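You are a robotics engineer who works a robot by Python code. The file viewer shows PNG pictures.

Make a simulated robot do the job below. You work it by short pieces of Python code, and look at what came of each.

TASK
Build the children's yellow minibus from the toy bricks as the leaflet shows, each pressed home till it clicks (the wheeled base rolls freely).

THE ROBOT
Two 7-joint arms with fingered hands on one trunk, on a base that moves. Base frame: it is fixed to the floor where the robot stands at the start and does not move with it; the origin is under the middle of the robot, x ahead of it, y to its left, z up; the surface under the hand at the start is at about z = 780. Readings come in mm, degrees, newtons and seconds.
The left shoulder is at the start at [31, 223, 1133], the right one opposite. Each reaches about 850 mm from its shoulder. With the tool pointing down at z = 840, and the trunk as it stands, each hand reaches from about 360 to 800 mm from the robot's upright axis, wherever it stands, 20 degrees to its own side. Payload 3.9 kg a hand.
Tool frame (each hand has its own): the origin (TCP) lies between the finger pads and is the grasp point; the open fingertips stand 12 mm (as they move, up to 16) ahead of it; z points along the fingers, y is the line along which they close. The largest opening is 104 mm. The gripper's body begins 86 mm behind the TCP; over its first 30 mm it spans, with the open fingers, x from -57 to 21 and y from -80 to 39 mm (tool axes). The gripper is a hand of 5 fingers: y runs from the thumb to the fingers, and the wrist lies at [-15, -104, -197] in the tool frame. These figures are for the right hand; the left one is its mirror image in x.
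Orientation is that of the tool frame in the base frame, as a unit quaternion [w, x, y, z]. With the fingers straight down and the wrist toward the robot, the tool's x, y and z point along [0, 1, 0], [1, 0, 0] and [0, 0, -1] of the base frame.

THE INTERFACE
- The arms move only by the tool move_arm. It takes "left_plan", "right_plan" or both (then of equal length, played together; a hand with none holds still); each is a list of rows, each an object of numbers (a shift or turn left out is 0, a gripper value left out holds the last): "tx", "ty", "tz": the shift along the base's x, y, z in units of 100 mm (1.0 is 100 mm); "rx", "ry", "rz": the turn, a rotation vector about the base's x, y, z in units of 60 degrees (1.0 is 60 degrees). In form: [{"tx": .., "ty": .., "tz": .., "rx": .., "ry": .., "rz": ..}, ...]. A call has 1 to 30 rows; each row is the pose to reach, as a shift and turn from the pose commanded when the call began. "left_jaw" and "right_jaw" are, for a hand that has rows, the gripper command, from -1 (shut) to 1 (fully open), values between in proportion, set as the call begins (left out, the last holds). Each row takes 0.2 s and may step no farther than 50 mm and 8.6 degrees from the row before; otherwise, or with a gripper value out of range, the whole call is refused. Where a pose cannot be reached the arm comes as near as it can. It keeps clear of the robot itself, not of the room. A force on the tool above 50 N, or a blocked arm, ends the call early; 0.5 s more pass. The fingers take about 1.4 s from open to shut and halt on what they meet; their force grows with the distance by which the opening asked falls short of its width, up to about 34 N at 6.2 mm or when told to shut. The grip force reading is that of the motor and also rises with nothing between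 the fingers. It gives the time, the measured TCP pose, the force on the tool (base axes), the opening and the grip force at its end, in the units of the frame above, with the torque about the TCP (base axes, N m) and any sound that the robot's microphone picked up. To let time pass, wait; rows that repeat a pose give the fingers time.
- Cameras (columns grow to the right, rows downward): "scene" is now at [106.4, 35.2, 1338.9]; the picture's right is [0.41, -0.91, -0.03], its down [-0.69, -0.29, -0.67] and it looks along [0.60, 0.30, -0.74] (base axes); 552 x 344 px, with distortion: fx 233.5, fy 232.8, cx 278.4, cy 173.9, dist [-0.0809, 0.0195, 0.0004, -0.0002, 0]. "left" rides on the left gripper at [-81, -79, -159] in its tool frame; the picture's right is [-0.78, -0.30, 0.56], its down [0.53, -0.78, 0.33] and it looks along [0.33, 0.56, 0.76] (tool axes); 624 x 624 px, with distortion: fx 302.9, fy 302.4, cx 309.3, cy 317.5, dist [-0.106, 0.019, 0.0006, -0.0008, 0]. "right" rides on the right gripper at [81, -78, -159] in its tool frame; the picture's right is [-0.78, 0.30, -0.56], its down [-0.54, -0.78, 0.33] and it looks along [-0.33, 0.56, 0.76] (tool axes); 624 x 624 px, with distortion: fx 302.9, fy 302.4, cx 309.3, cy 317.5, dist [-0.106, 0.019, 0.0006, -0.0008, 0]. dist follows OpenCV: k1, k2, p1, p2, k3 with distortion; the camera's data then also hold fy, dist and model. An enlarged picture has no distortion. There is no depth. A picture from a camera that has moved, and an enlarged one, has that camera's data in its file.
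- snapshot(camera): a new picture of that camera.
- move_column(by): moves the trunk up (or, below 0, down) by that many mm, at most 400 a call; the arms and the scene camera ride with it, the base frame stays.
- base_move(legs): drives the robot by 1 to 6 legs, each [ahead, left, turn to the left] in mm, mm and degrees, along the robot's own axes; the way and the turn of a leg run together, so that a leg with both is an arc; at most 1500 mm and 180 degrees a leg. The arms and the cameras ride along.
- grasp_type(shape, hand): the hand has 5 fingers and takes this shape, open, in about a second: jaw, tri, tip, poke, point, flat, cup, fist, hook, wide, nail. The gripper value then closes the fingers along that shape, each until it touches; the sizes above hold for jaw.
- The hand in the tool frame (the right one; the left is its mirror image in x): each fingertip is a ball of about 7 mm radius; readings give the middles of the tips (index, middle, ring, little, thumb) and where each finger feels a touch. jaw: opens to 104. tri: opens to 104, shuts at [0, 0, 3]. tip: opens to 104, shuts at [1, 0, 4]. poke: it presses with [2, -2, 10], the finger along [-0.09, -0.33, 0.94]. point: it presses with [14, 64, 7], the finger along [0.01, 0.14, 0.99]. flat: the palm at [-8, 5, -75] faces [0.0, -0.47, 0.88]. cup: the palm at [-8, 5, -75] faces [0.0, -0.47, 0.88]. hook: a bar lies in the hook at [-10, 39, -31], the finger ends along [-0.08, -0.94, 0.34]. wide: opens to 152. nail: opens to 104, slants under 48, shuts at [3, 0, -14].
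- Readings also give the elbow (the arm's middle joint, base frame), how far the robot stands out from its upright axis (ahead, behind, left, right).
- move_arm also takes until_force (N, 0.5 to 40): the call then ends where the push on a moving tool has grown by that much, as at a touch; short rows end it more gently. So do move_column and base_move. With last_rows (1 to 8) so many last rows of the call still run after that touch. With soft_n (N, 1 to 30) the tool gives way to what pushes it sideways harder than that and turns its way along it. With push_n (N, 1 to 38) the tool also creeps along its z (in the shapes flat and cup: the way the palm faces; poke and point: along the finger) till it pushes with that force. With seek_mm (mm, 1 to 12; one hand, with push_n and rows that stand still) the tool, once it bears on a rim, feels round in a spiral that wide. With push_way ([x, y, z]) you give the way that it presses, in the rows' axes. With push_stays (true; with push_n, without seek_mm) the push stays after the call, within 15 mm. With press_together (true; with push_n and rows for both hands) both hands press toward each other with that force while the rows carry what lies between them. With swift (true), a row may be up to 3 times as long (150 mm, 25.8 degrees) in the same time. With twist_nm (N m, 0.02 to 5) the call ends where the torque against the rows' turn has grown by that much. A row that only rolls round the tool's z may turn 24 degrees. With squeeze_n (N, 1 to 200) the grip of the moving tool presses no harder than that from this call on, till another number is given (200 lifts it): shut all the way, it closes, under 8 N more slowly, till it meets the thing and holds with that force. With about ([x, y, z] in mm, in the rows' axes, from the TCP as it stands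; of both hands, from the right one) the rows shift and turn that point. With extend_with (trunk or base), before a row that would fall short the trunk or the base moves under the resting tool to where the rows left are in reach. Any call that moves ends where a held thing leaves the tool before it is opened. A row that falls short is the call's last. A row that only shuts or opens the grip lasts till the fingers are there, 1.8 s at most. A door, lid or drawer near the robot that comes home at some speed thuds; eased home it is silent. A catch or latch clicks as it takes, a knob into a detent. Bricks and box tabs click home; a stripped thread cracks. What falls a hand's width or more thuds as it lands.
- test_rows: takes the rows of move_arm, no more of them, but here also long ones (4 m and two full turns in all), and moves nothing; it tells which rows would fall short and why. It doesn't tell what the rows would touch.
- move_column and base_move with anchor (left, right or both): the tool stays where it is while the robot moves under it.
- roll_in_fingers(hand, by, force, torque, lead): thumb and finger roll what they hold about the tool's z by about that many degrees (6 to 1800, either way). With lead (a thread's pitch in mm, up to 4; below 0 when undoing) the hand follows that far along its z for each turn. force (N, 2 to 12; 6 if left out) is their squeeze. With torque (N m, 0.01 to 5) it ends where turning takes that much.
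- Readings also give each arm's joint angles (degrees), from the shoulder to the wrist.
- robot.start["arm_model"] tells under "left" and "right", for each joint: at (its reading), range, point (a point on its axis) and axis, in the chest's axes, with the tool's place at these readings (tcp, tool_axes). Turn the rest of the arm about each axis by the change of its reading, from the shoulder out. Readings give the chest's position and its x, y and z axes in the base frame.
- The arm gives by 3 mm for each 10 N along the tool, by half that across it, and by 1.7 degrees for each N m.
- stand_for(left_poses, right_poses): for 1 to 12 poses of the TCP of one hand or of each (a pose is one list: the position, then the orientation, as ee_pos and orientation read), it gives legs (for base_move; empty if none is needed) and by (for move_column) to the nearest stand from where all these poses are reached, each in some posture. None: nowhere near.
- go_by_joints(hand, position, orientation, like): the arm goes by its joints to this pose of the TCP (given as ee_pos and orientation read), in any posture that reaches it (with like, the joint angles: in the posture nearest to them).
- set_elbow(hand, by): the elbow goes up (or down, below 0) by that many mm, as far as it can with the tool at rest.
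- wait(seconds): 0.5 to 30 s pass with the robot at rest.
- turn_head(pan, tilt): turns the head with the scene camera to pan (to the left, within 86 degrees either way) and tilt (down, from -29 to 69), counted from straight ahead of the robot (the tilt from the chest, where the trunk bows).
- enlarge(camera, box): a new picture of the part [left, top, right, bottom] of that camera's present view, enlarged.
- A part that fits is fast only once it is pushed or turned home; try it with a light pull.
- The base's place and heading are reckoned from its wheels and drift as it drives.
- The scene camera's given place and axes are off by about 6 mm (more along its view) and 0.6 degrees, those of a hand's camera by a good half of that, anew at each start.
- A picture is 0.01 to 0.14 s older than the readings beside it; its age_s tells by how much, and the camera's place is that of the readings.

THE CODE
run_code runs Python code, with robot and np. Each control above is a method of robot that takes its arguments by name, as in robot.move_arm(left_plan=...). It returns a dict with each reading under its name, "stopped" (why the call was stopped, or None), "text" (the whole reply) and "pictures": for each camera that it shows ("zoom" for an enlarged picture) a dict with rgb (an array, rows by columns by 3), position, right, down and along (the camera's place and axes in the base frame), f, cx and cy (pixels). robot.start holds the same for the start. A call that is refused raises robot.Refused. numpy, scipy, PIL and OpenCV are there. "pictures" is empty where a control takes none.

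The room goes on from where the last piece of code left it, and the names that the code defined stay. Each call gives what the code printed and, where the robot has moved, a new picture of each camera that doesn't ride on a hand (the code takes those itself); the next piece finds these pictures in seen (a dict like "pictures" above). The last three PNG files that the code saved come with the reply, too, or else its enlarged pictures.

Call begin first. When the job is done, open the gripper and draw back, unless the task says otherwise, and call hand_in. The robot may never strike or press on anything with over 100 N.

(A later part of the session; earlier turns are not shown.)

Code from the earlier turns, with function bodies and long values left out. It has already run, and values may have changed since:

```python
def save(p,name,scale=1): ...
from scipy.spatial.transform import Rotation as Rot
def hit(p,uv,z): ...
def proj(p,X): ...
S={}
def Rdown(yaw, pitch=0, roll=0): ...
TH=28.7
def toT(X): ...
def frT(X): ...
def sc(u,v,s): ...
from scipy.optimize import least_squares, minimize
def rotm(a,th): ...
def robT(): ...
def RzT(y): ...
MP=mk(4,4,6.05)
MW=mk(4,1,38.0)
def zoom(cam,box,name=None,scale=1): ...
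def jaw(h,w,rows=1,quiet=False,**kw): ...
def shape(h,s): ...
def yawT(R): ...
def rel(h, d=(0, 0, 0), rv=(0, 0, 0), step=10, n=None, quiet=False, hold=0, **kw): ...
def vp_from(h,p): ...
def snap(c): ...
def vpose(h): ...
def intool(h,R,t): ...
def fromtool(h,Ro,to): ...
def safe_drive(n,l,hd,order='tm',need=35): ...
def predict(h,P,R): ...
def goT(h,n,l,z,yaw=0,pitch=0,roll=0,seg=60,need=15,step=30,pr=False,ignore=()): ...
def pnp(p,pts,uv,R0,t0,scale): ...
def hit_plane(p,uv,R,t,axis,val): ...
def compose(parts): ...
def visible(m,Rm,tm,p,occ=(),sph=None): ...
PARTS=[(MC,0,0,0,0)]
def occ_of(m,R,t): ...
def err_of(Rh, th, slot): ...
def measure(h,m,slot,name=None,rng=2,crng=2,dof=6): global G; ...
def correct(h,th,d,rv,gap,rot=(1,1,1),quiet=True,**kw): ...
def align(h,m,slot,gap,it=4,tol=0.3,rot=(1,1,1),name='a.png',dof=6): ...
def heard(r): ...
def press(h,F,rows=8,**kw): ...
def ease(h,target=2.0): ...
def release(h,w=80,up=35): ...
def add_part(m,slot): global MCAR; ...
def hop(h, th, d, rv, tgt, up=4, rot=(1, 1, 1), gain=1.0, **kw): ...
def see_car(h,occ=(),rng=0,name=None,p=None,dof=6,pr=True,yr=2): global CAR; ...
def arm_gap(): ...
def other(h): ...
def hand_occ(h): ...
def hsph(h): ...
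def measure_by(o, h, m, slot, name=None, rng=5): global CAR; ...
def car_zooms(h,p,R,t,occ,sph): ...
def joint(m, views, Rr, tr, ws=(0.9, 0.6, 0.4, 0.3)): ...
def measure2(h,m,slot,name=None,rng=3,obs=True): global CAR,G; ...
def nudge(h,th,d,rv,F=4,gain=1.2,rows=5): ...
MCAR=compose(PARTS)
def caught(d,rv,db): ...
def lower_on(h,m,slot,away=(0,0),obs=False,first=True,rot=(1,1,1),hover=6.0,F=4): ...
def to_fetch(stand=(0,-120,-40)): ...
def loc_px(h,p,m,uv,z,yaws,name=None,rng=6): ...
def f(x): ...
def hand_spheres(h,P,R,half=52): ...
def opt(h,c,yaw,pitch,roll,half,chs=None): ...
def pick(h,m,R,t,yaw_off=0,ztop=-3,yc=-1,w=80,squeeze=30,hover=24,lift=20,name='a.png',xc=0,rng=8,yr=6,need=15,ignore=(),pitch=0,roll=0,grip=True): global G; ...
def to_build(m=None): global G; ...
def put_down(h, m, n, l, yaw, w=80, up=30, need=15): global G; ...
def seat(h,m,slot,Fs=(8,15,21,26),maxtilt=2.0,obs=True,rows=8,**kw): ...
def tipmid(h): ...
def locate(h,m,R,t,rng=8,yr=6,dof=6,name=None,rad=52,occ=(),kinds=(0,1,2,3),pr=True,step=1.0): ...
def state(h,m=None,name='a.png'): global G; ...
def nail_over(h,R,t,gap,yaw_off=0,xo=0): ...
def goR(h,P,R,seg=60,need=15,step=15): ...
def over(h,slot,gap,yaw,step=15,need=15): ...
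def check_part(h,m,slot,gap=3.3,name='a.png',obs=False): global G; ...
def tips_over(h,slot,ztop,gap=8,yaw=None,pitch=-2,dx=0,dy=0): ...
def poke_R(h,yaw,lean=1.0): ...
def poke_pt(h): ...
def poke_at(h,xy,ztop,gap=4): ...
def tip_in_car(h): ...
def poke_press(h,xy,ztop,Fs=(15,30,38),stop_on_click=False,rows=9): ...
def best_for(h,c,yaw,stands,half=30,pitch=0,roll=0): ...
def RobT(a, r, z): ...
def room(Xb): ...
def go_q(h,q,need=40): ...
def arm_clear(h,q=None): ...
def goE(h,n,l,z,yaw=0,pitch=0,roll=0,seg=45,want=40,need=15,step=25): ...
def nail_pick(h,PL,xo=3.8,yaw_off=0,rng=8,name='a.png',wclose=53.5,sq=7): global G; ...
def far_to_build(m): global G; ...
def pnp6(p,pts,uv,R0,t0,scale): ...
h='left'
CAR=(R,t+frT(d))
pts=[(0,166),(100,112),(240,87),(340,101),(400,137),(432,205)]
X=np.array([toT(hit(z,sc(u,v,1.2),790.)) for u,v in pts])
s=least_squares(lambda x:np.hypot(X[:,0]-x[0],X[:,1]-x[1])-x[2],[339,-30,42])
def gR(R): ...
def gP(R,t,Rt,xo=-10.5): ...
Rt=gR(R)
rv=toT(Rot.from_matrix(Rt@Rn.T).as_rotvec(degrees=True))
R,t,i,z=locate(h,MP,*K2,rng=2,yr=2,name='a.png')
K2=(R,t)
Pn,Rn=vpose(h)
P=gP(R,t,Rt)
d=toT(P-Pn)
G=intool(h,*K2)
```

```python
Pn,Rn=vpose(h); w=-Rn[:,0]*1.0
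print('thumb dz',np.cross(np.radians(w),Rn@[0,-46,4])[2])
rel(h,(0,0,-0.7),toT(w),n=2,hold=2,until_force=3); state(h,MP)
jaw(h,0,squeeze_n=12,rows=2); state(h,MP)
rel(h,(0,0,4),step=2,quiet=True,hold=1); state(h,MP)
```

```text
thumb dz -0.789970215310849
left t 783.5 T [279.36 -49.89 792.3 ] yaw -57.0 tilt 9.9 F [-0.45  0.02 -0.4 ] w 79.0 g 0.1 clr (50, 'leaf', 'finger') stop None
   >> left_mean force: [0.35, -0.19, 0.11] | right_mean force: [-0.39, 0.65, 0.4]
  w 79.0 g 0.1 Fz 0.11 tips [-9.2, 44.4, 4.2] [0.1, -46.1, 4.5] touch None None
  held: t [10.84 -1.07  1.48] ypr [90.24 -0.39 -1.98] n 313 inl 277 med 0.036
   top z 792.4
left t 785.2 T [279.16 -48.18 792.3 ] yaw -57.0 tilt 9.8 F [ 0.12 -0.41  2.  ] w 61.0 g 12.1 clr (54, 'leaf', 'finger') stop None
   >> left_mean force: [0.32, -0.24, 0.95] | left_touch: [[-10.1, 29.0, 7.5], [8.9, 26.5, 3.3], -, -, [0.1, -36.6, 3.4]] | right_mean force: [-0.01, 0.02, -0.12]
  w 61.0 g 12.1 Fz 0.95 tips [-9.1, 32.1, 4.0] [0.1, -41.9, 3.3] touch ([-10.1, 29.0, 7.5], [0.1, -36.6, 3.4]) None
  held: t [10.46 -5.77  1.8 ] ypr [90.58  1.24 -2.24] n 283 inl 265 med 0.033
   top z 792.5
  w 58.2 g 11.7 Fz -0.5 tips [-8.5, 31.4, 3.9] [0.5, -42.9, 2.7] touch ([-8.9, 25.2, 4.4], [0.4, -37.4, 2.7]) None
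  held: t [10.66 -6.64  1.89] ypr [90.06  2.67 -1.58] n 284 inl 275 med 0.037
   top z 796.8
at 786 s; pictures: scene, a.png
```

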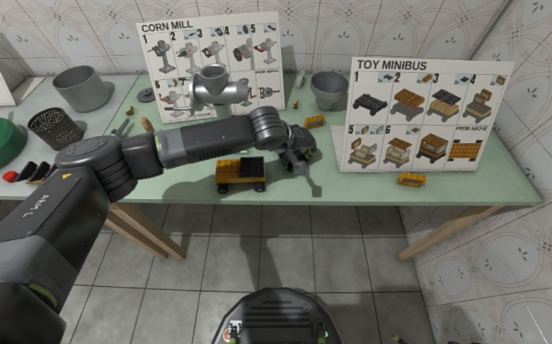

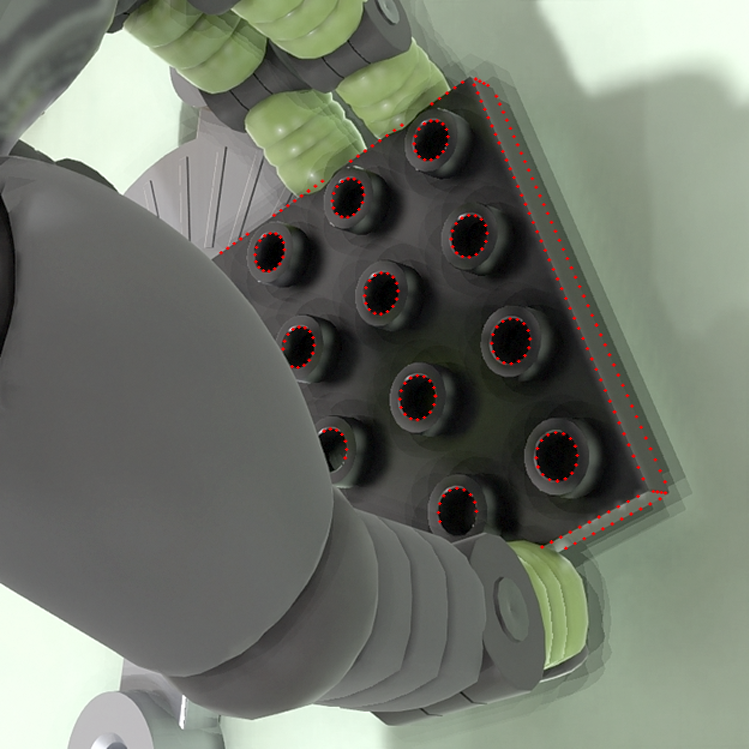

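```python
rel(h,(-4,0,8),step=3,quiet=True,hold=1); state(h,MP)
g0=G[1].copy()
rel(h,(-10,5,18),step=5,quiet=True,hold=1); state(h,MP)
if np.abs(G[1]-g0).max()<1.0:
    ok=goT(h,240,-40,865,-30,step=12); state(h,MP)
    if ok and np.abs(G[1]-g0).max()<1.5:
        ok=goT(h,222,30,868,0,step=12); state(h,MP)
        R,t,i=see_car(h,occ=[occ_of(MP,*fromtool(h,*G))],rng=4,name='b.png')
```

```text
w 58.2 g 11.5 Fz 0.5 tips [-8.5, 31.4, 3.9] [0.5, -42.9, 2.7] touch ([-9.1, 26.4, 3.9], [-0.2, -38.0, 2.8]) None
  held: t [10.68 -6.61  1.88] ypr [90.04  2.63 -1.57] n 294 inl 276 med 0.033
   top z 805.2
  w 58.7 g 11.8 Fz -0.3 tips [-8.5, 31.4, 3.9] [0.5, -42.9, 2.7] touch ([-8.8, 26.3, 3.6], [0.6, -38.2, 3.0]) None
  held: t [10.59 -6.63  1.92] ypr [90.55  2.32 -1.65] n 293 inl 281 med 0.038
   top z 823.4
left t 791.4 T [240.11 -40.37 865.5 ] yaw -29.8 tilt 0.4 F [ 0.08 -0.27  0.1 ] w 57.3 g 11.9 clr (74, 'leaf', 'finger') stop None
   >> left_touch: [[-7.1, 25.9, 3.8], [8.5, 25.5, 4.8], -, -, [1.9, -37.9, 3.0]]
  w 57.3 g 11.9 Fz 0.1 tips [-7.8, 31.5, 3.9] [1.7, -43.0, 2.8] touch ([-7.1, 25.9, 3.8], [1.9, -37.9, 3.0]) None
  held: t [11.41 -6.46  1.81] ypr [89.62  2.08 -1.48] n 286 inl 268 med 0.037
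   top z 861.5
left t 793.9 T [222.38  27.82 867.4 ] yaw -0.0 tilt 0.5 F [ 0.42  0.57 -0.1 ] w 58.4 g 12.3 clr (79, 'mill', 'finger') stop None
   >> left_touch: [[-8.5, 25.9, 4.1], [8.7, 26.2, 3.2], -, -, [1.3, -37.9, 2.2]]
  w 58.4 g 12.3 Fz -0.1 tips [-8.5, 31.4, 4.7] [1.7, -43.0, 2.8] touch ([-8.5, 25.9, 4.1], [1.3, -37.9, 2.2]) None
  held: t [10.87 -6.62  1.94] ypr [89.96  1.91 -1.65] n 293 inl 285 med 0.027
   top z 865.8
  car T [222.37 106.96 811.83] ypr [-87.05  -0.01   0.16] n 283 inl 261 med 0.052
at 794 s; pictures: scene, a.png, b.png
```

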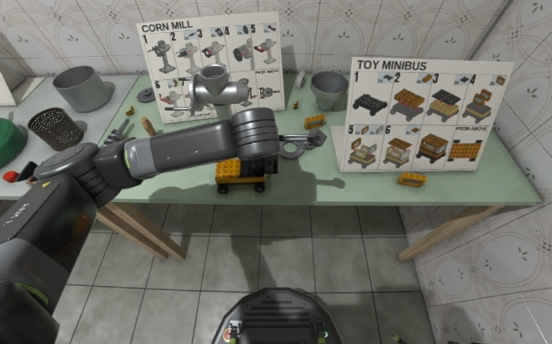

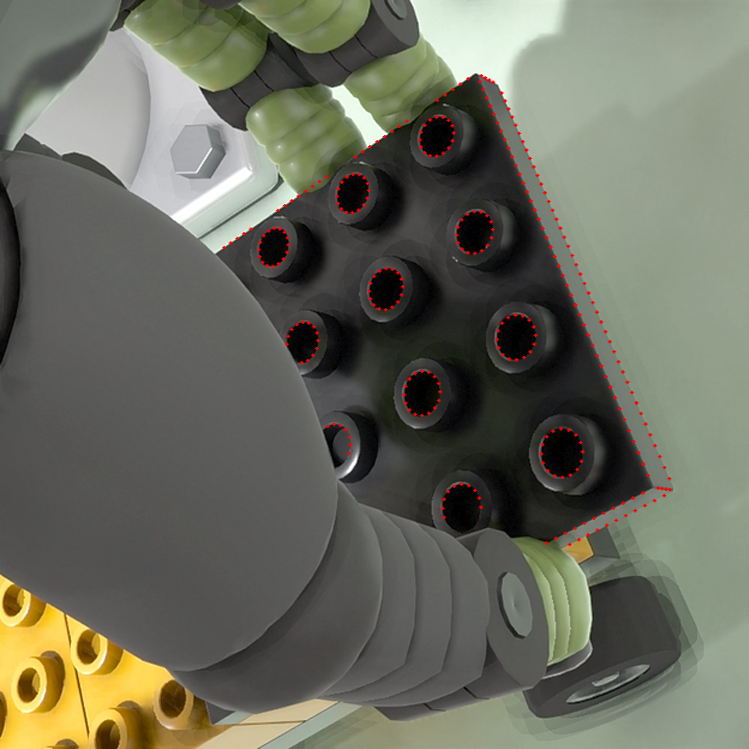

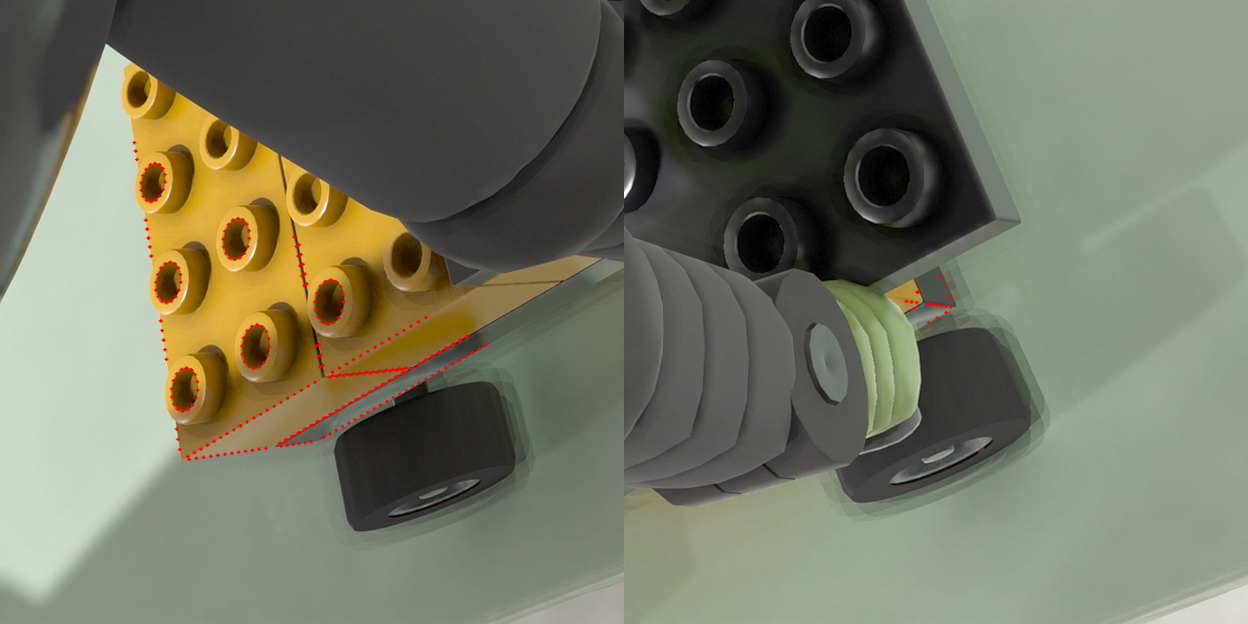

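```python
slot=np.array([-32,0,25.6,0.])
ok=over(h,slot,18,3,step=12)
if ok: print(lower_on(h,MP,slot,away=(-1,0)))
```

```text
left t 797.4 T [229.81 129.9  859.2 ] yaw 3.0 tilt 2.6 F [ 0.53 -0.06 -0.5 ] w 57.4 g 12.4 clr (36, 'mill', 'hand') stop None
   >> left_touch: [[-9.6, 25.7, 4.1], [8.7, 26.4, 4.1], -, -, [0.1, -38.0, 3.0]]
  err bottom xy [-1.37  3.01] gap 19.75 rot [-0.27 -0.4   0.59] | [[[257, 265], [1142, 1352]]] | car T [222.17 106.54 811.04] ypr [-87.     0.01   0.31] | G [10.54 -6.58  1.48]
  err bottom xy [-1.03 -1.01] gap 10.74 rot [ 0.22 -0.19  0.01] | [[[249, 258], [1050, 1226]]] | car T [221.29 108.11 811.3 ] ypr [-86.95   0.4    0.2 ] | G [10.57 -6.55  1.5 ]
  err bottom xy [-0.96 -0.61] gap 5.51 rot [-0.25 -0.33 -0.48] | [[[244, 254], [1079, 1239]]] | car T [222.34 107.33 811.26] ypr [-86.88   0.46   0.24] | G [10.83 -6.42  1.51]
  err bottom xy [ 1.6  -0.97] gap 8.27 rot [-1.91 -0.27  0.64] | [[[181, 240], [954, 1151]]] | car T [220.24 108.08 812.14] ypr [-86.89   0.57   0.18] | G [ 9.35 -7.67 -1.09]
  err bottom xy [-1.81  1.48] gap 4.57 rot [ 1.26 -0.24 -0.57] | [[[245, 254], [1052, 1242]]] | car T [220.75 108.08 810.72] ypr [-86.97   0.53   0.19] | G [10.86 -6.38  1.26]
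  err bottom xy [-0.94  0.51] gap 5.50 rot [ 0.57  0.6  -0.12] | [[[248, 255], [1011, 1216]]] | car T [220.96 107.61 811.25] ypr [-86.94   0.17   0.18] | G [10.9  -6.35  1.5 ]
  err bottom xy [-0.21  0.31] gap 6.57 rot [ 0.35  0.09 -0.  ] | [[[255, 259], [1028, 1223]]] | car T [220.63 106.85 810.52] ypr [-86.89   0.35   0.22] | G [10.16 -6.55  1.54]
left t 806.4 T [226.98 128.26 841.8 ] yaw 2.8 tilt 3.0 F [ 0.09 -0.05  0.7 ] w 58.8 g 12.1 clr (41, 'mill', 'finger') stop stopped in row 6 (left hand): the force on the tool changed by as much as was asked; the commanded pose now lies on the row's line, as far along as the tool got
   >> left_touch: [[-8.9, 26.0, 4.1], [7.4, 25.6, 2.9], -, -, [0.0, -37.9, 3.9]]
  err bottom xy [0.07 0.04] gap 3.46 rot [-0.05 -0.09 -0.08] | [[[202, 214], [957, 1152]]] | car T [220.23 108.25 810.47] ypr [-86.77   0.53   0.22] | G [10.12 -6.78  1.08]
True
at 806 s; pictures: scene, a.png
```

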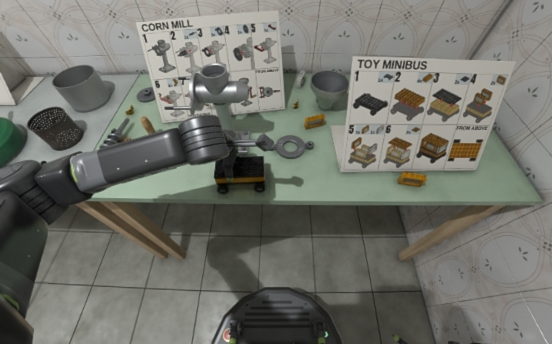

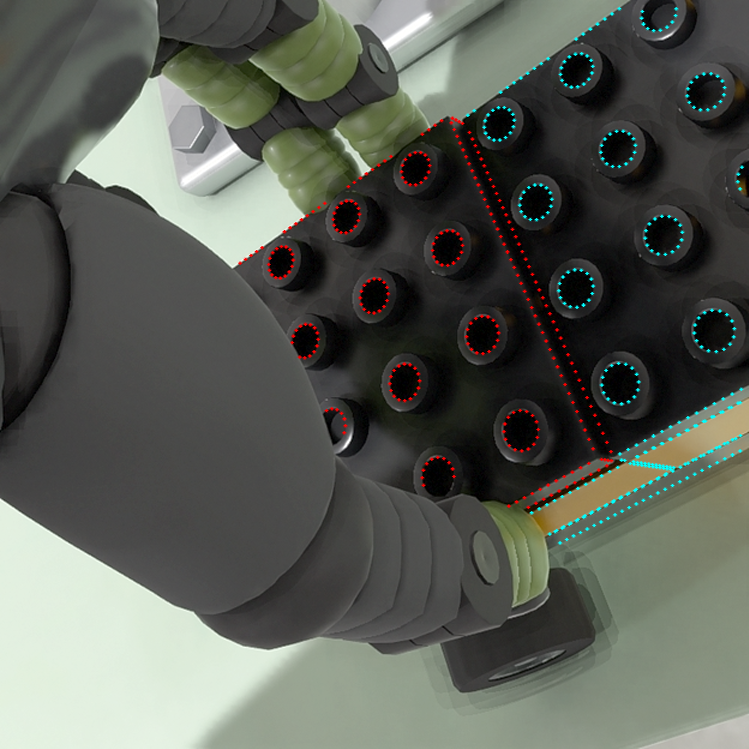

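```python
r=press(h,7,6); measure2(h,MP,slot,obs=False)
release(h,80,40)
Rh,th,d,rv,db=check_part(h,MP,slot)
ok=goT(h,212,125,885,3,step=15)
shape(h,'poke'); print(S['left_fingertips'],S['left_grip_width'])
Rp=poke_R(h,3); tgt=CAR[1]+CAR[0]@[-32,0,29+4.3+7+20]; P=tgt-Rp@np.array(S['left_fingertips'][0])
ok=goR(h,P,Rp,step=12)
Rh,th,d,rv,db=check_part(h,MP,slot); print(tip_in_car(h))
```

```text
press 7 F [ 0.8  -0.18  4.57] tq [-0.    0.06  0.02] stop None []
  err bottom xy [0.13 0.  ] gap 3.22 rot [-0.19  0.01 -0.08] | [[[209, 232], [962, 1143]]] | car T [220.09 107.61 812.37] ypr [-86.84   0.59   0.27] | G [10.1  -6.77  0.01]
  eased to 2.55
[]
left t 812.9 T [225.17 129.13 879.5 ] yaw 2.9 tilt 3.0 F [ 0.33  0.39 -0.7 ] w 80.7 g 0.0 clr (32, 'mill', 'finger') stop None
  err bottom xy [0.22 0.01] gap 3.31 rot [-0.15 -0.14 -0.09] | [[[341, 365], [1066, 1271]]] | car T [219.98 109.04 812.17] ypr [-86.74   0.53   0.19] | G [ 9.6  -5.5  38.91]
left t 813.6 T [213.74 124.9  885.4 ] yaw 2.8 tilt 0.0 F [ 0.34  0.61 -0.4 ] w 80.7 g 0.0 clr (40, 'mill', 'finger') stop None
[[-1.6, 2.9, 4.4], [8.5, -3.1, -42.3], [24.6, -6.6, -49.2], [37.9, -9.6, -55.5], [-10.5, -0.2, -36.5]] 0.0
left t 816.8 T [211.35 143.65 875.9 ] yaw 4.0 tilt 20.1 F [ 1.2  -0.31  0.3 ] w 0.0 g 0.1 clr (57, 'mill', 'finger') stop None
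  err bottom xy [ 0.12 -0.27] gap 3.59 rot [ 0.13  0.18 -0.06] | [[[288, 359], [803, 951]]] | car T [219.49 108.23 811.53] ypr [-86.97   0.06   0.08] | G [ 0.   -5.89 34.88]
[-32.76  -5.1   61.35]
at 817 s; pictures: scene, a.png
```

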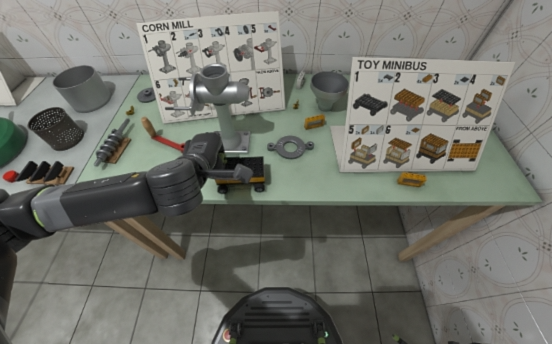

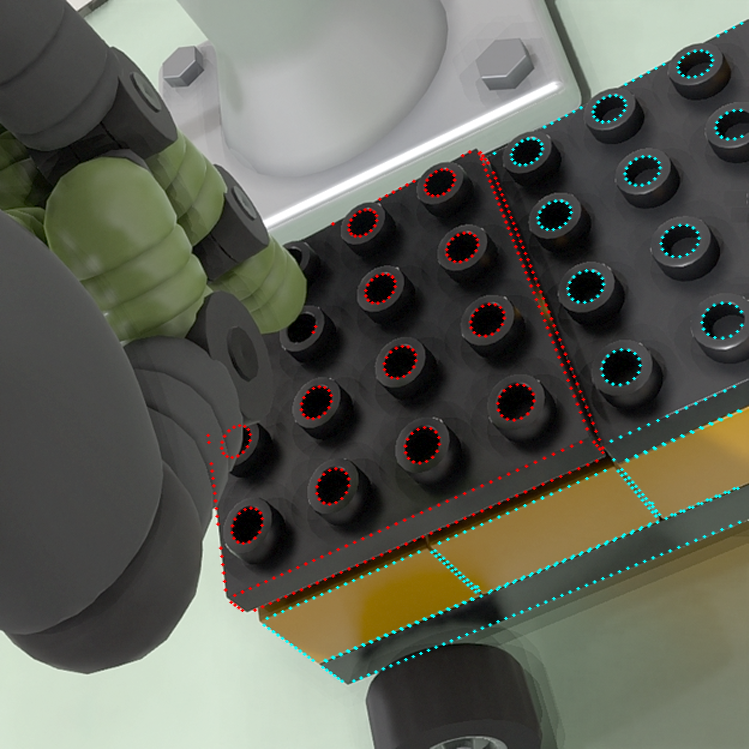

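```python
poke_at(h,(-32,0),29,gap=8); see_car(h,occ=[occ_of(MP,Rh,th)],rng=2); print(tip_in_car(h))
got=poke_press(h,(-32,0),29); print('click',got)
Rh,th,d,rv,db=check_part(h,MP,slot,gap=1.0)
```

```text
car T [219.56 108.24 811.1 ] ypr [-86.85  -0.04   0.08] n 956 inl 799 med 0.078
[-32.2    0.26  47.28]
left t 821.4 T [217.41 142.85 849.3 ] yaw 4.0 tilt 20.0 F [-0.18  0.1   0.7 ] w 0.0 g 0.1 clr (67, 'mill', 'finger') stop stopped in row 12 (left hand): the force on the tool changed by as much as was asked; the commanded pose now lies on the row's line, as far along as the tool got
   >> left_touch: [[-1.3, -1.1, 6.8], -, -, -, -]
  press 15 F [-2.52 -0.24 13.32] tq [ 0.   -0.08  0.01] stop None []
     tip [-31.52   0.73  35.46]
  press 30 F [-4.94 -0.12 27.96] tq [ 0.04 -0.12  0.03] stop None []
     tip [-30.02   1.95  34.81]
  press 38 F [-5.87 -0.52 35.73] tq [ 0.02 -0.18 -0.01] stop None []
     tip [-28.57   1.85  33.42]
  eased to 4.52
click False
  err bottom xy [0.51 9.67] gap 0.84 rot [ 1.32 -0.29 -1.78] | [[[85, 133], [804, 968]]] | car T [215.32 107.95 810.55] ypr [-82.19   0.     0.06] | G [-0.58 -3.07 23.  ]
at 834 s; pictures: scene, a.png
```

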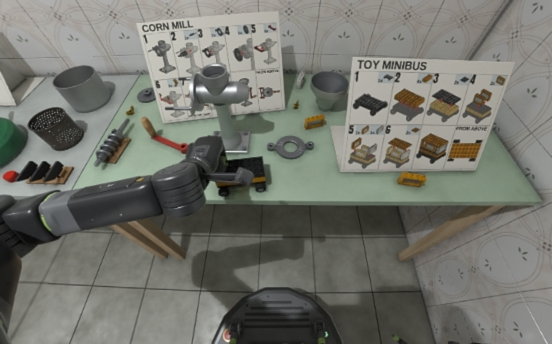

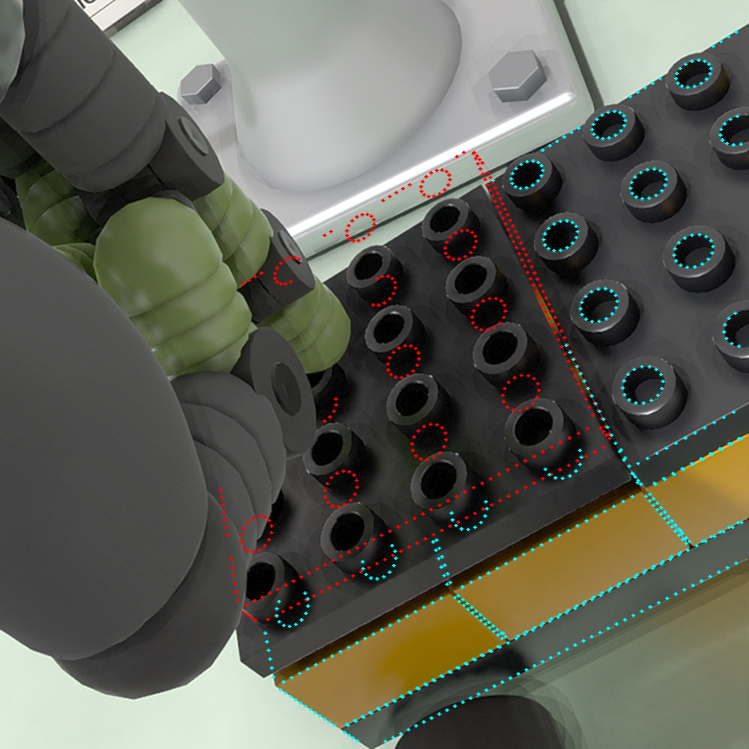

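```python
Rh,th,d,rv,db=check_part(h,MP,slot,gap=1.5)
for c in [(32,32),(32,-32),(-32,-32),(-32,32)]: print(c, round(d[2]+np.cross(np.radians(rv),[*c,0])[2],2))
```

```text
err bottom xy [ 0.12 -0.41] gap 2.01 rot [-2.92 -0.53  0.11] | [[[287, 348], [821, 960]]] | car T [215.32 107.96 810.55] ypr [-82.16   0.03   0.07] | G [ -1.2  -11.81  18.73]
(32, 32) 0.68
(32, -32) 3.94
(-32, -32) 3.35
(-32, 32) 0.09
at 834 s; pictures: a.png
```

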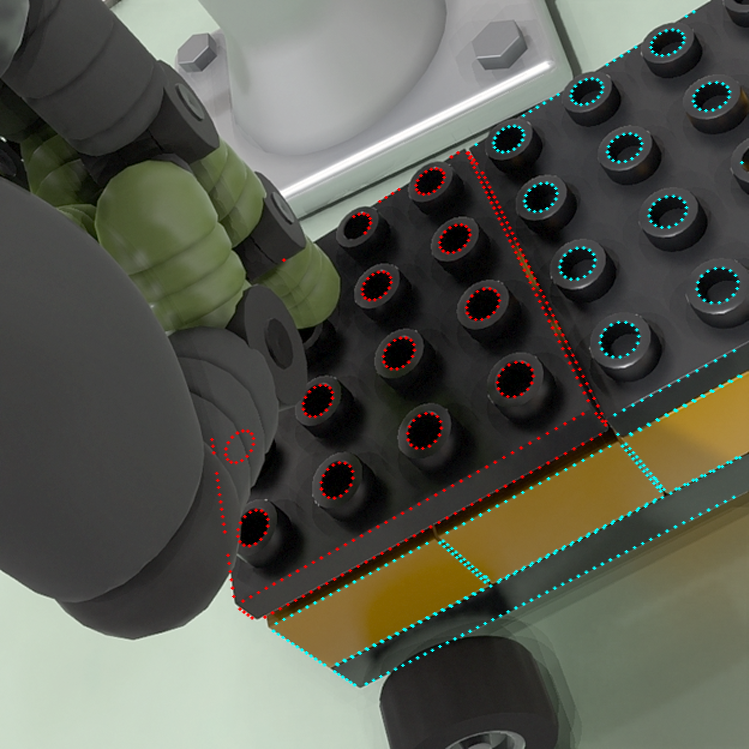

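```python
got=poke_press(h,(-32,-16),28.4); print('click',got)
see_car(h,occ=[occ_of(MP,Rh,th)],rng=7,yr=4)
Rh,th,d,rv,db=check_part(h,MP,slot,gap=0.5)
for c in [(32,32),(32,-32),(-32,-32),(-32,32)]: print(c, round(d[2]+np.cross(np.radians(rv),[*c,0])[2],2))
```

```text
left t 837.5 T [197.6  141.03 851.8 ] yaw 4.1 tilt 20.0 F [-0.4  0.1  1.1] w 0.0 g 0.1 clr (81, 'mill', 'finger') stop stopped in row 7 (left hand): the force on the tool changed by as much as was asked; the commanded pose now lies on the row's line, as far along as the tool got
   >> left_touch: [[2.4, 3.5, 9.0], -, -, -, -]
  press 15 F [-1.59 -0.28 13.37] tq [ 0.02 -0.06  0.  ] stop None []
     tip [-31.99  -9.68  39.28]
  press 30 F [-2.63 -0.53 27.79] tq [ 0.07 -0.13 -0.02] stop None []
     tip [-33.12 -10.31  37.34]
  press 38 F [-5.79 -1.02 36.2 ] tq [ 0.02 -0.18  0.  ] stop None []
     tip [-31.33 -11.76  35.89]
  eased to 1.56
click False
  car T [214.14 110.11 811.86] ypr [-78.6    0.02   0.14] n 936 inl 796 med 0.073
  err bottom xy [ 0.11 -0.15] gap 0.71 rot [-0.15 -1.07 -0.03] | [[[259, 291], [704, 881]]] | car T [214.1  110.08 811.86] ypr [-78.6   -0.05   0.14] | G [ 1.4  -1.17 26.24]
(32, 32) 1.22
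(32, -32) 1.39
(-32, -32) 0.2
(-32, 32) 0.03
at 850 s; pictures: scene, a.png
```

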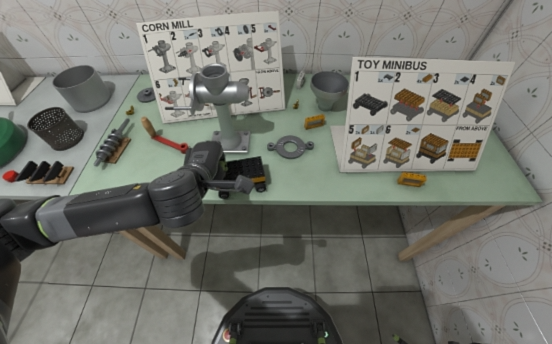

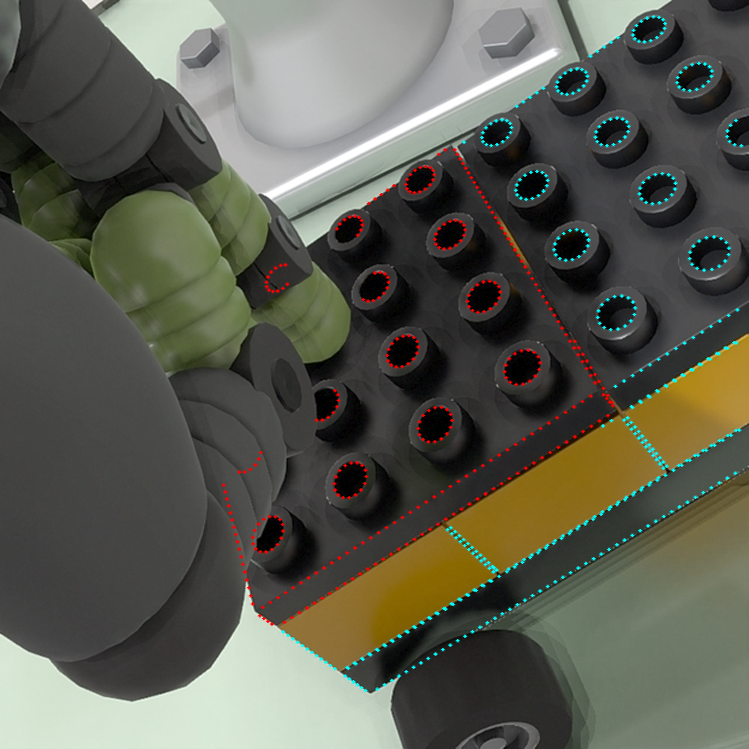

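```python
MCAR0=MCAR
MCAR=compose(PARTS+[(MP,-32,0,26.2,0)])
def move_car(h,n,l,yaw=-90,xg=0,zg=10,lift=3,sq=20,up=55):
    global CAR
    R,t=CAR; yw=yawT(R)+90
    P,Rn=vpose(h); Rt=Rdown(yawT(R)+90+TH); tgt=t+R@[xg,0,zg]-Rt@[0,-1,3.5]; d=toT(tgt-P); rv=toT(Rot.from_matrix(Rt@Rn.T).as_rotvec(degrees=True))
    rel(h,(d[0],d[1],0),rv,quiet=True); r=rel(h,(0,0,d[2]),step=8,until_force=3,quiet=True)
    if r['stopped']: return False
    jaw(h,0,squeeze_n=sq,rows=2,quiet=True); R,t,i=see_car(h,rng=4)
    if lift: rel(h,(0,0,lift),step=2,quiet=True); R,t,i=see_car(h,rng=3)
    dy=yaw-yawT(R); dR=rotm([0,0,1],np.radians(dy)); P,_=vpose(h); tn=frT([n,l,t[2]]); D=toT(tn+dR@(P-t)-P); D[2]=0
    r=rel(h,D,(0,0,dy),step=6,until_force=6,quiet=True)
    if lift: rel(h,(0,0,-lift-2),step=1,until_force=3,quiet=True)
    CAR=(RzT(yaw),frT([n,l,811.3])); jaw(h,81,quiet=True); rel(h,(0,0,up),step=12,quiet=True); see_car(h,rng=5,name='b.png'); return True
rel(h,(0,0,25),step=10,quiet=True)
c=toT(CAR[1]); ok=goT(h,c[0]-3,c[1],890,yawT(CAR[0])+90,step=15); shape(h,'tri'); jaw(h,81,quiet=True)
see_car(h,rng=4)
if ok: move_car(h,230,70,lift=4)
```

```text
left t 852.0 T [210.41 110.08 889.9 ] yaw 11.2 tilt 0.2 F [ 0.44 -0.24 -0.3 ] w 0.0 g 0.1 clr (59, 'mill', 'finger') stop None
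  car T [212.73 109.3  812.66] ypr [-78.62   0.08   0.1 ] n 1456 inl 1137 med 0.07
  car T [212.59 109.89 811.67] ypr [-78.42  -0.01   0.12] n 1182 inl 941 med 0.068
  car T [213.26 110.22 815.41] ypr [-78.5   -0.38   0.35] n 1252 inl 994 med 0.067
left t 864.8 T [230.31  68.75 824.8 ] yaw 0.2 tilt 0.1 F [-0.39  0.33 -0.9 ] w 53.2 g 20.4 clr (63, 'mill', 'hand') stop stopped in row 6 (left hand): the force on the tool changed by as much as was asked; the commanded pose now lies on the row's line, as far along as the tool got
   >> left_touch: [[-8.2, 30.3, 3.3], [9.4, 30.7, 3.8], -, -, [-0.1, -33.5, 2.9]]
  car T [229.21  68.98 811.7 ] ypr [-90.28   0.05   0.19] n 1450 inl 1165 med 0.059
at 868 s; pictures: scene, b.png
```

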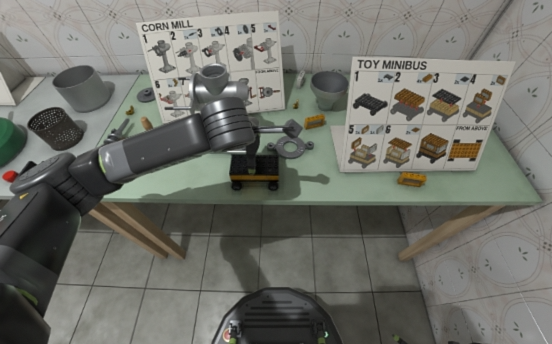

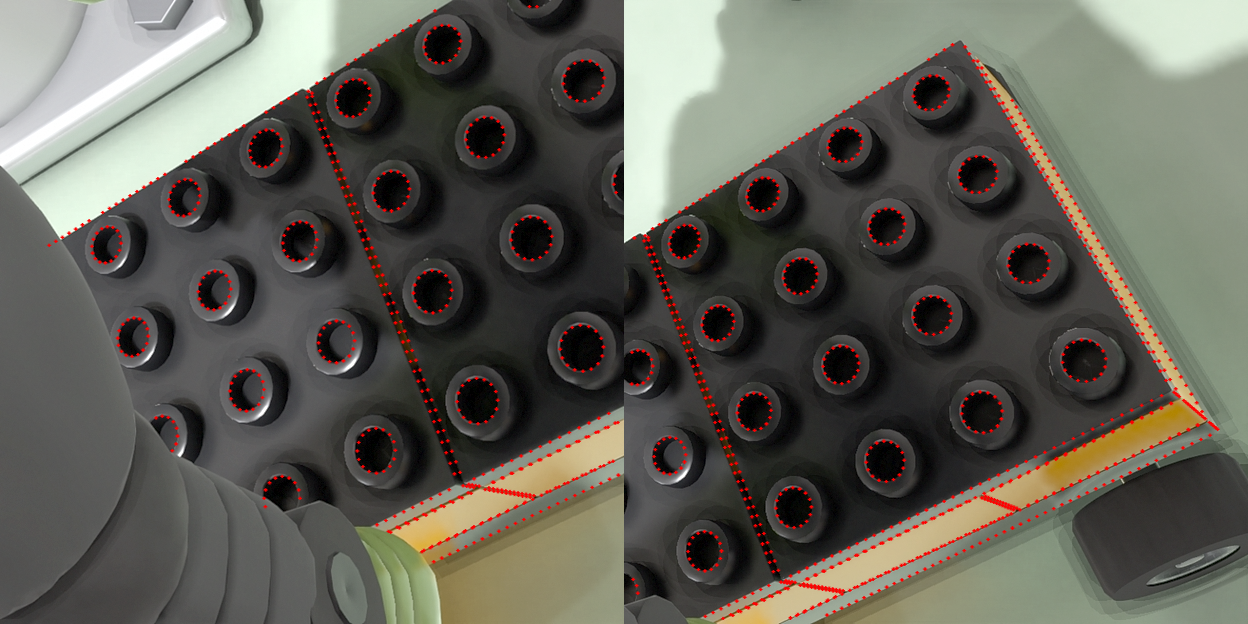

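```python
MCAR=MCAR0
shape(h,'poke')
Rp=poke_R(h,0); tgt=CAR[1]+CAR[0]@[-16,0,27+4.3+7+20]; P=tgt-Rp@np.array(S['left_fingertips'][0])
ok=goR(h,P,Rp,step=12)
Rh,th,d,rv,db=check_part(h,MP,slot,gap=0.7)
poke_at(h,(-16,-1),26.6,gap=8); see_car(h,occ=[occ_of(MP,Rh,th)],rng=2); print(tip_in_car(h))
got=poke_press(h,(-16,-1),26.6,stop_on_click=True); print('click',got)
see_car(h,occ=[occ_of(MP,Rh,th)],rng=7,yr=4)
Rh,th,d,rv,db=check_part(h,MP,slot,gap=0.3)
def corners(d,rv,m): print('  corner gaps',[round(float(d[2]+np.cross(np.radians(rv),[*c,0])[2]),2) for c in [(32,32),(32,-32),(-32,-32),(-32,32)]])
corners(d,rv,MP)
```

```text
left t 871.0 T [226.66  87.28 873.8 ] yaw 0.9 tilt 19.8 F [-0.99 -0.14  0.2 ] w 0.0 g 0.1 clr (64, 'mill', 'finger') stop None
  err bottom xy [-0.04  0.17] gap 0.39 rot [-0.03 -0.9  -0.04] | [[[263, 279], [748, 966]]] | car T [228.82  69.73 811.44] ypr [-90.27  -0.     0.1 ] | G [16.98 -9.37 33.66]
  car T [228.93  68.84 810.48] ypr [-90.2    0.08  -0.03] n 984 inl 819 med 0.07
[-15.9   -2.04  46.08]
left t 875.6 T [226.77  86.65 848.1 ] yaw 1.1 tilt 20.0 F [0.46 0.43 0.6 ] w 0.0 g 0.1 clr (69, 'mill', 'finger') stop stopped in row 11 (left hand): the force on the tool changed by as much as was asked; the commanded pose now lies on the row's line, as far along as the tool got
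   >> left_touch: [[-2.7, 0.6, 8.0], -, -, -, -]
  press 15 F [ 0.24 -0.04 12.72] tq [-0.04 -0.07 -0.03] stop None []
     tip [-14.71  -0.83  33.13]
  press 30 F [-2.07 -0.18 27.6 ] tq [ 0.01 -0.15  0.01] stop None ['heard: click']
     tip [-13.07  -1.14  31.5 ]
  eased to 2.51
click True
  car T [231.11  70.41 811.65] ypr [-91.94   0.17   0.16] n 876 inl 688 med 0.066
  err bottom xy [-0.42  0.81] gap -0.82 rot [ 0.16  0.15 -0.06] | [[[148, 168], [801, 979]]] | car T [231.09  70.42 811.65] ypr [-91.95   0.17   0.13] | G [16.12 -1.   21.89]
  corner gaps [-0.81, -0.99, -0.82, -0.65]
at 886 s; pictures: scene, a.png
```

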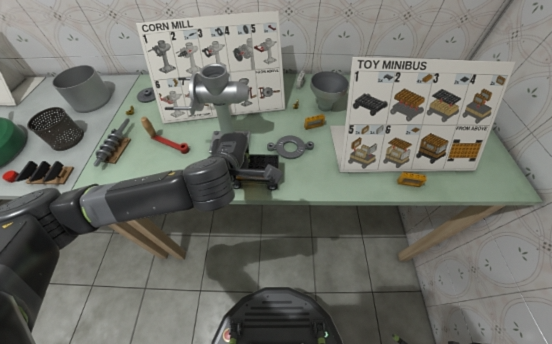

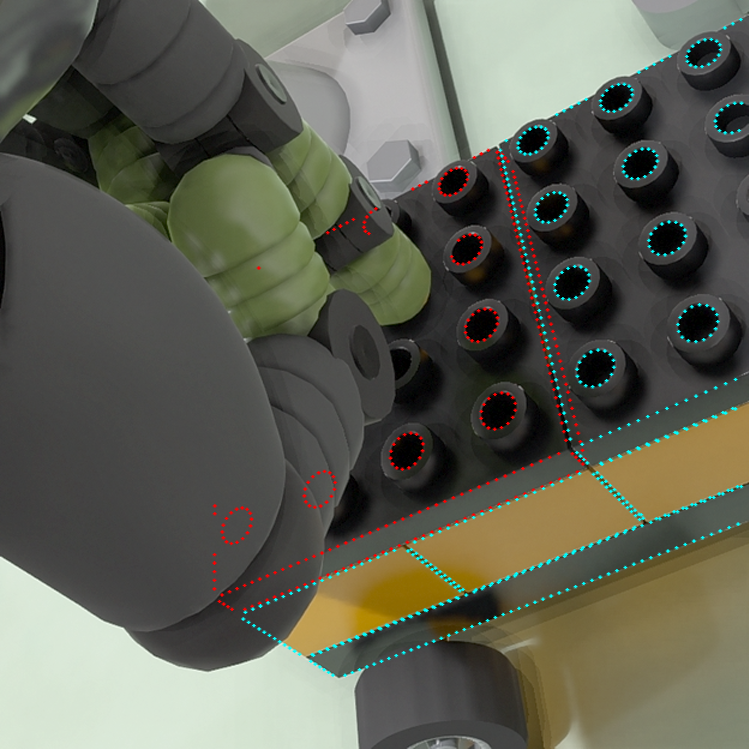

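```python
add_part(MP,slot)
rel(h,(0,0,25),step=10,quiet=True)
ok=goT(h,215,60,900,0,step=15); shape(h,'tri')
see_car(h,rng=4,name='b.png')
ok=goT(h,215,0,905,-25,step=20)
p=snap(h); save(p,'a.png',1.5)
R,t,i,z=locate(h,MW,RzT(-71),frT([430,-106,818.4]),rng=8,yr=6,name='c.png'); W1=(R,t)
```

```text
left t 887.8 T [214.59  57.74 900.8 ] yaw 0.1 tilt 0.4 F [-0.7   0.38 -0.1 ] w 0.0 g 0.0 clr (70, 'mill', 'finger') stop None
  car T [230.88  69.96 810.28] ypr [-92.12   0.03   0.13] n 1807 inl 1561 med 0.06
left t 890.4 T [214.96  -0.72 904.3 ] yaw -25.1 tilt 0.4 F [0.18 0.13 0.3 ] w 102.9 g 0.1 clr (91, 'mill', 'finger') stop None
  loc T [ 430.82 -112.4   817.18] ypr [-71.8    0.08  -0.1 ] s 2.75 n 258 inl 237 med 0.031
at 890 s; pictures: scene, b.png, a.png, c.png
```

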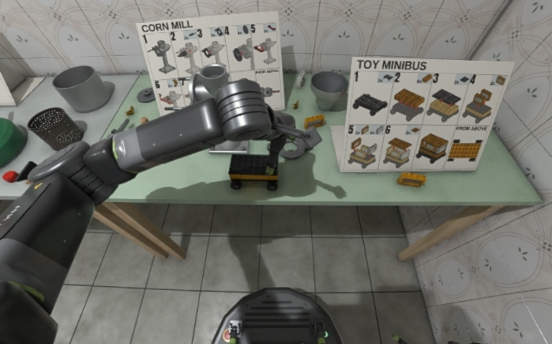

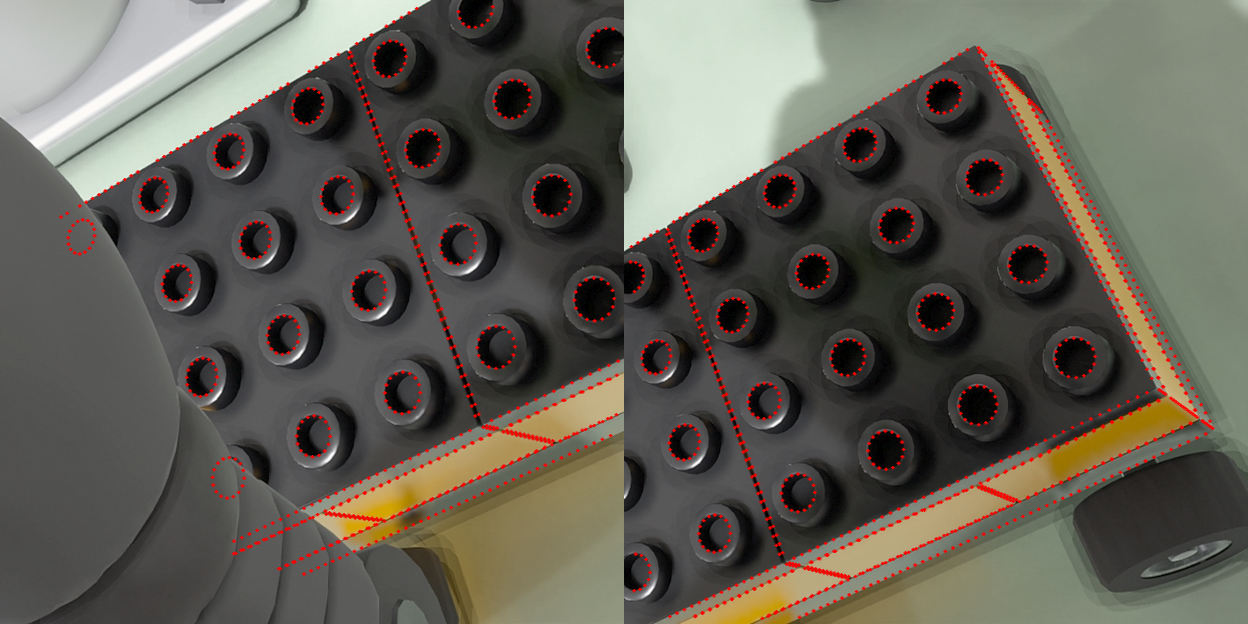

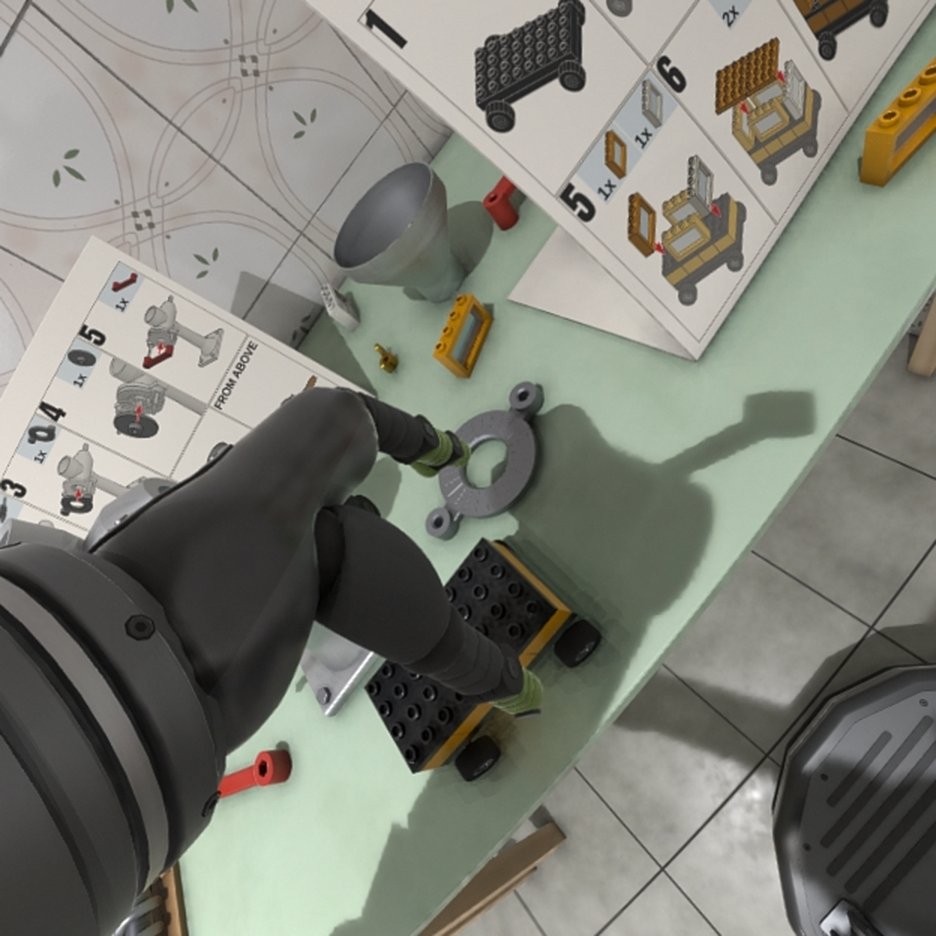

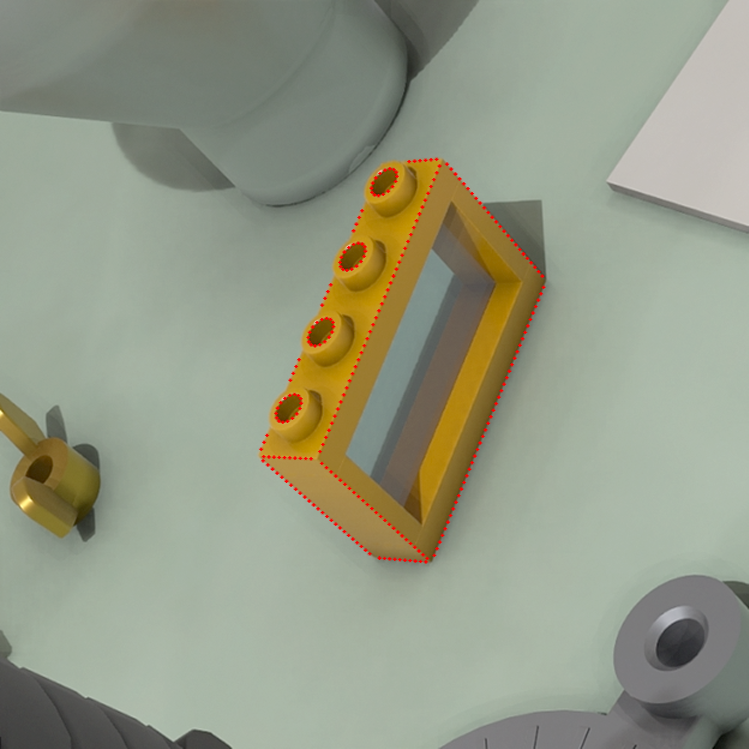

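```python
print(S['trunk travel left (down, up)'],S['chest position'],robT())
R,t,i,z=locate(h,MW,RzT(-90),frT([201,-361,818.4]),rng=8,yr=10,name='c.png') if False else (0,0,0,0)
ps=snap('scene'); zs=zoom('scene',[385,155,437,207],'a.png',1.2)
print('W1 end'); best_for(h,[431,-110,815],-72,[(-240,10,0,0),(-200,-100,0,0),(-150,-150,0,0),(-120,-150,-20,0),(0,-120,-40,0.6)],half=40)
print('W2 across'); best_for(h,[201,-361,818],0,[(-240,-250,0,0),(-240,-350,0,0),(-240,-420,0,0)],half=20)
```

```text
[-257.0, 134.0] [-225.1, -114.9, 1141.8] [-241.3    10.92    0.  ]
W1 end
  -72 (-240, 10, 0, 0) [] None
  -72 (-200, -100, 0, 0) [] None
  -72 (-150, -150, 0, 0) [(105, -18, 'funn-fing'), (90, -18, 'funn-fing'), (75, -18, 'funn-fing'), (60, -18, 'funn-fing'), (40, -18, 'funn-fing')] (array([  70.,    9., -109.,   35.,  136.,  -40.,  -70.]), 613)
  -72 (-120, -150, -20, 0) [(105, -18, 'funn-fing'), (90, -18, 'funn-fing'), (75, -18, 'funn-fing'), (60, -18, 'funn-fing'), (40, -18, 'funn-fing')] (array([  67.,   47., -103.,   77.,  105.,  -24.,  -36.]), 518)
  -72 (0, -120, -40, 0.6) [(105, -63, 'mill-fore'), (90, -30, 'mill-fore'), (75, -18, 'funn-fing'), (60, -18, 'funn-fing'), (40, -18, 'funn-fing')] (array([ 21.,  84., -56., 129.,  41., -32.,  31.]), 309)
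W2 across
  0 (-240, -250, 0, 0) [(105, 16, 'leaf-fing'), (90, 16, 'leaf-fing'), (75, 16, 'leaf-fing'), (60, 16, 'leaf-fing'), (40, 16, 'leaf-fing')] (array([  75.,   -8., -122.,   76.,   39.,  -66.,  111.]), 522)
  0 (-240, -350, 0, 0) [(105, 16, 'leaf-fing'), (90, 16, 'leaf-fing'), (75, 16, 'leaf-fing'), (60, 16, 'leaf-fing'), (40, 16, 'leaf-fing')] (array([  75.,    9., -121.,   92.,   31.,  -66.,  112.]), 467)
  0 (-240, -420, 0, 0) [(105, 16, 'leaf-fing'), (90, 16, 'leaf-fing'), (75, 16, 'leaf-fing'), (60, 16, 'leaf-fing'), (40, 16, 'leaf-fing')] (array([  75.,   21., -120.,   99.,   25.,  -64.,  109.]), 439)
at 890 s; pictures: a.png
```

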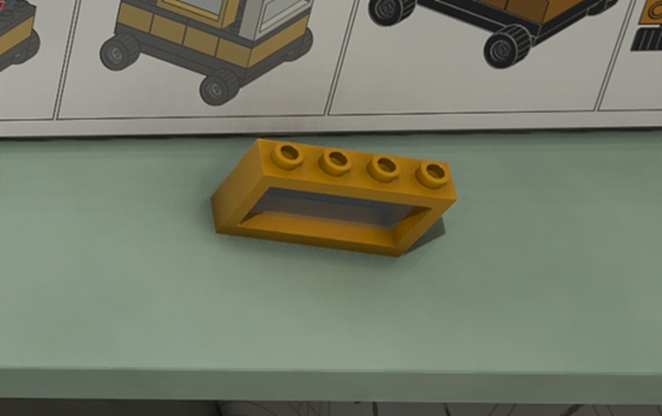

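```python
ok=goT(h,165,20,890,0,step=20); jaw(h,45,quiet=True)
r=safe_drive(-240,-330,0,'mt')
p=snap(h); save(p,'a.png',1.5)
R,t=loc_px(h,p,MW,proj(p,frT([201,-361,822.4]))[0],818.4,[-100,-90,-80],name='b.png',rng=9); W2=(R,t)
```

```text
left t 892.0 T [162.46  20.62 889.9 ] yaw -0.0 tilt 0.3 F [ 0.1   0.18 -1.  ] w 102.9 g 0.1 clr (120, 'mill', 'finger') stop None
  sim {'left': (57, 'leaf', 'finger'), 'right': (-120, 'rwall', 'cam')}
Traceback (most recent call last):
  File "code136", line 2, in <module>
    r=safe_drive(-240,-330,0,'mt')
  File "code38", line 12, in safe_drive
    assert sim_drive(n,l,hd,order)>=need
           ^^^^^^^^^^^^^^^^^^^^^^^^^^^^^
AssertionError
at 894 s; pictures: scene
```

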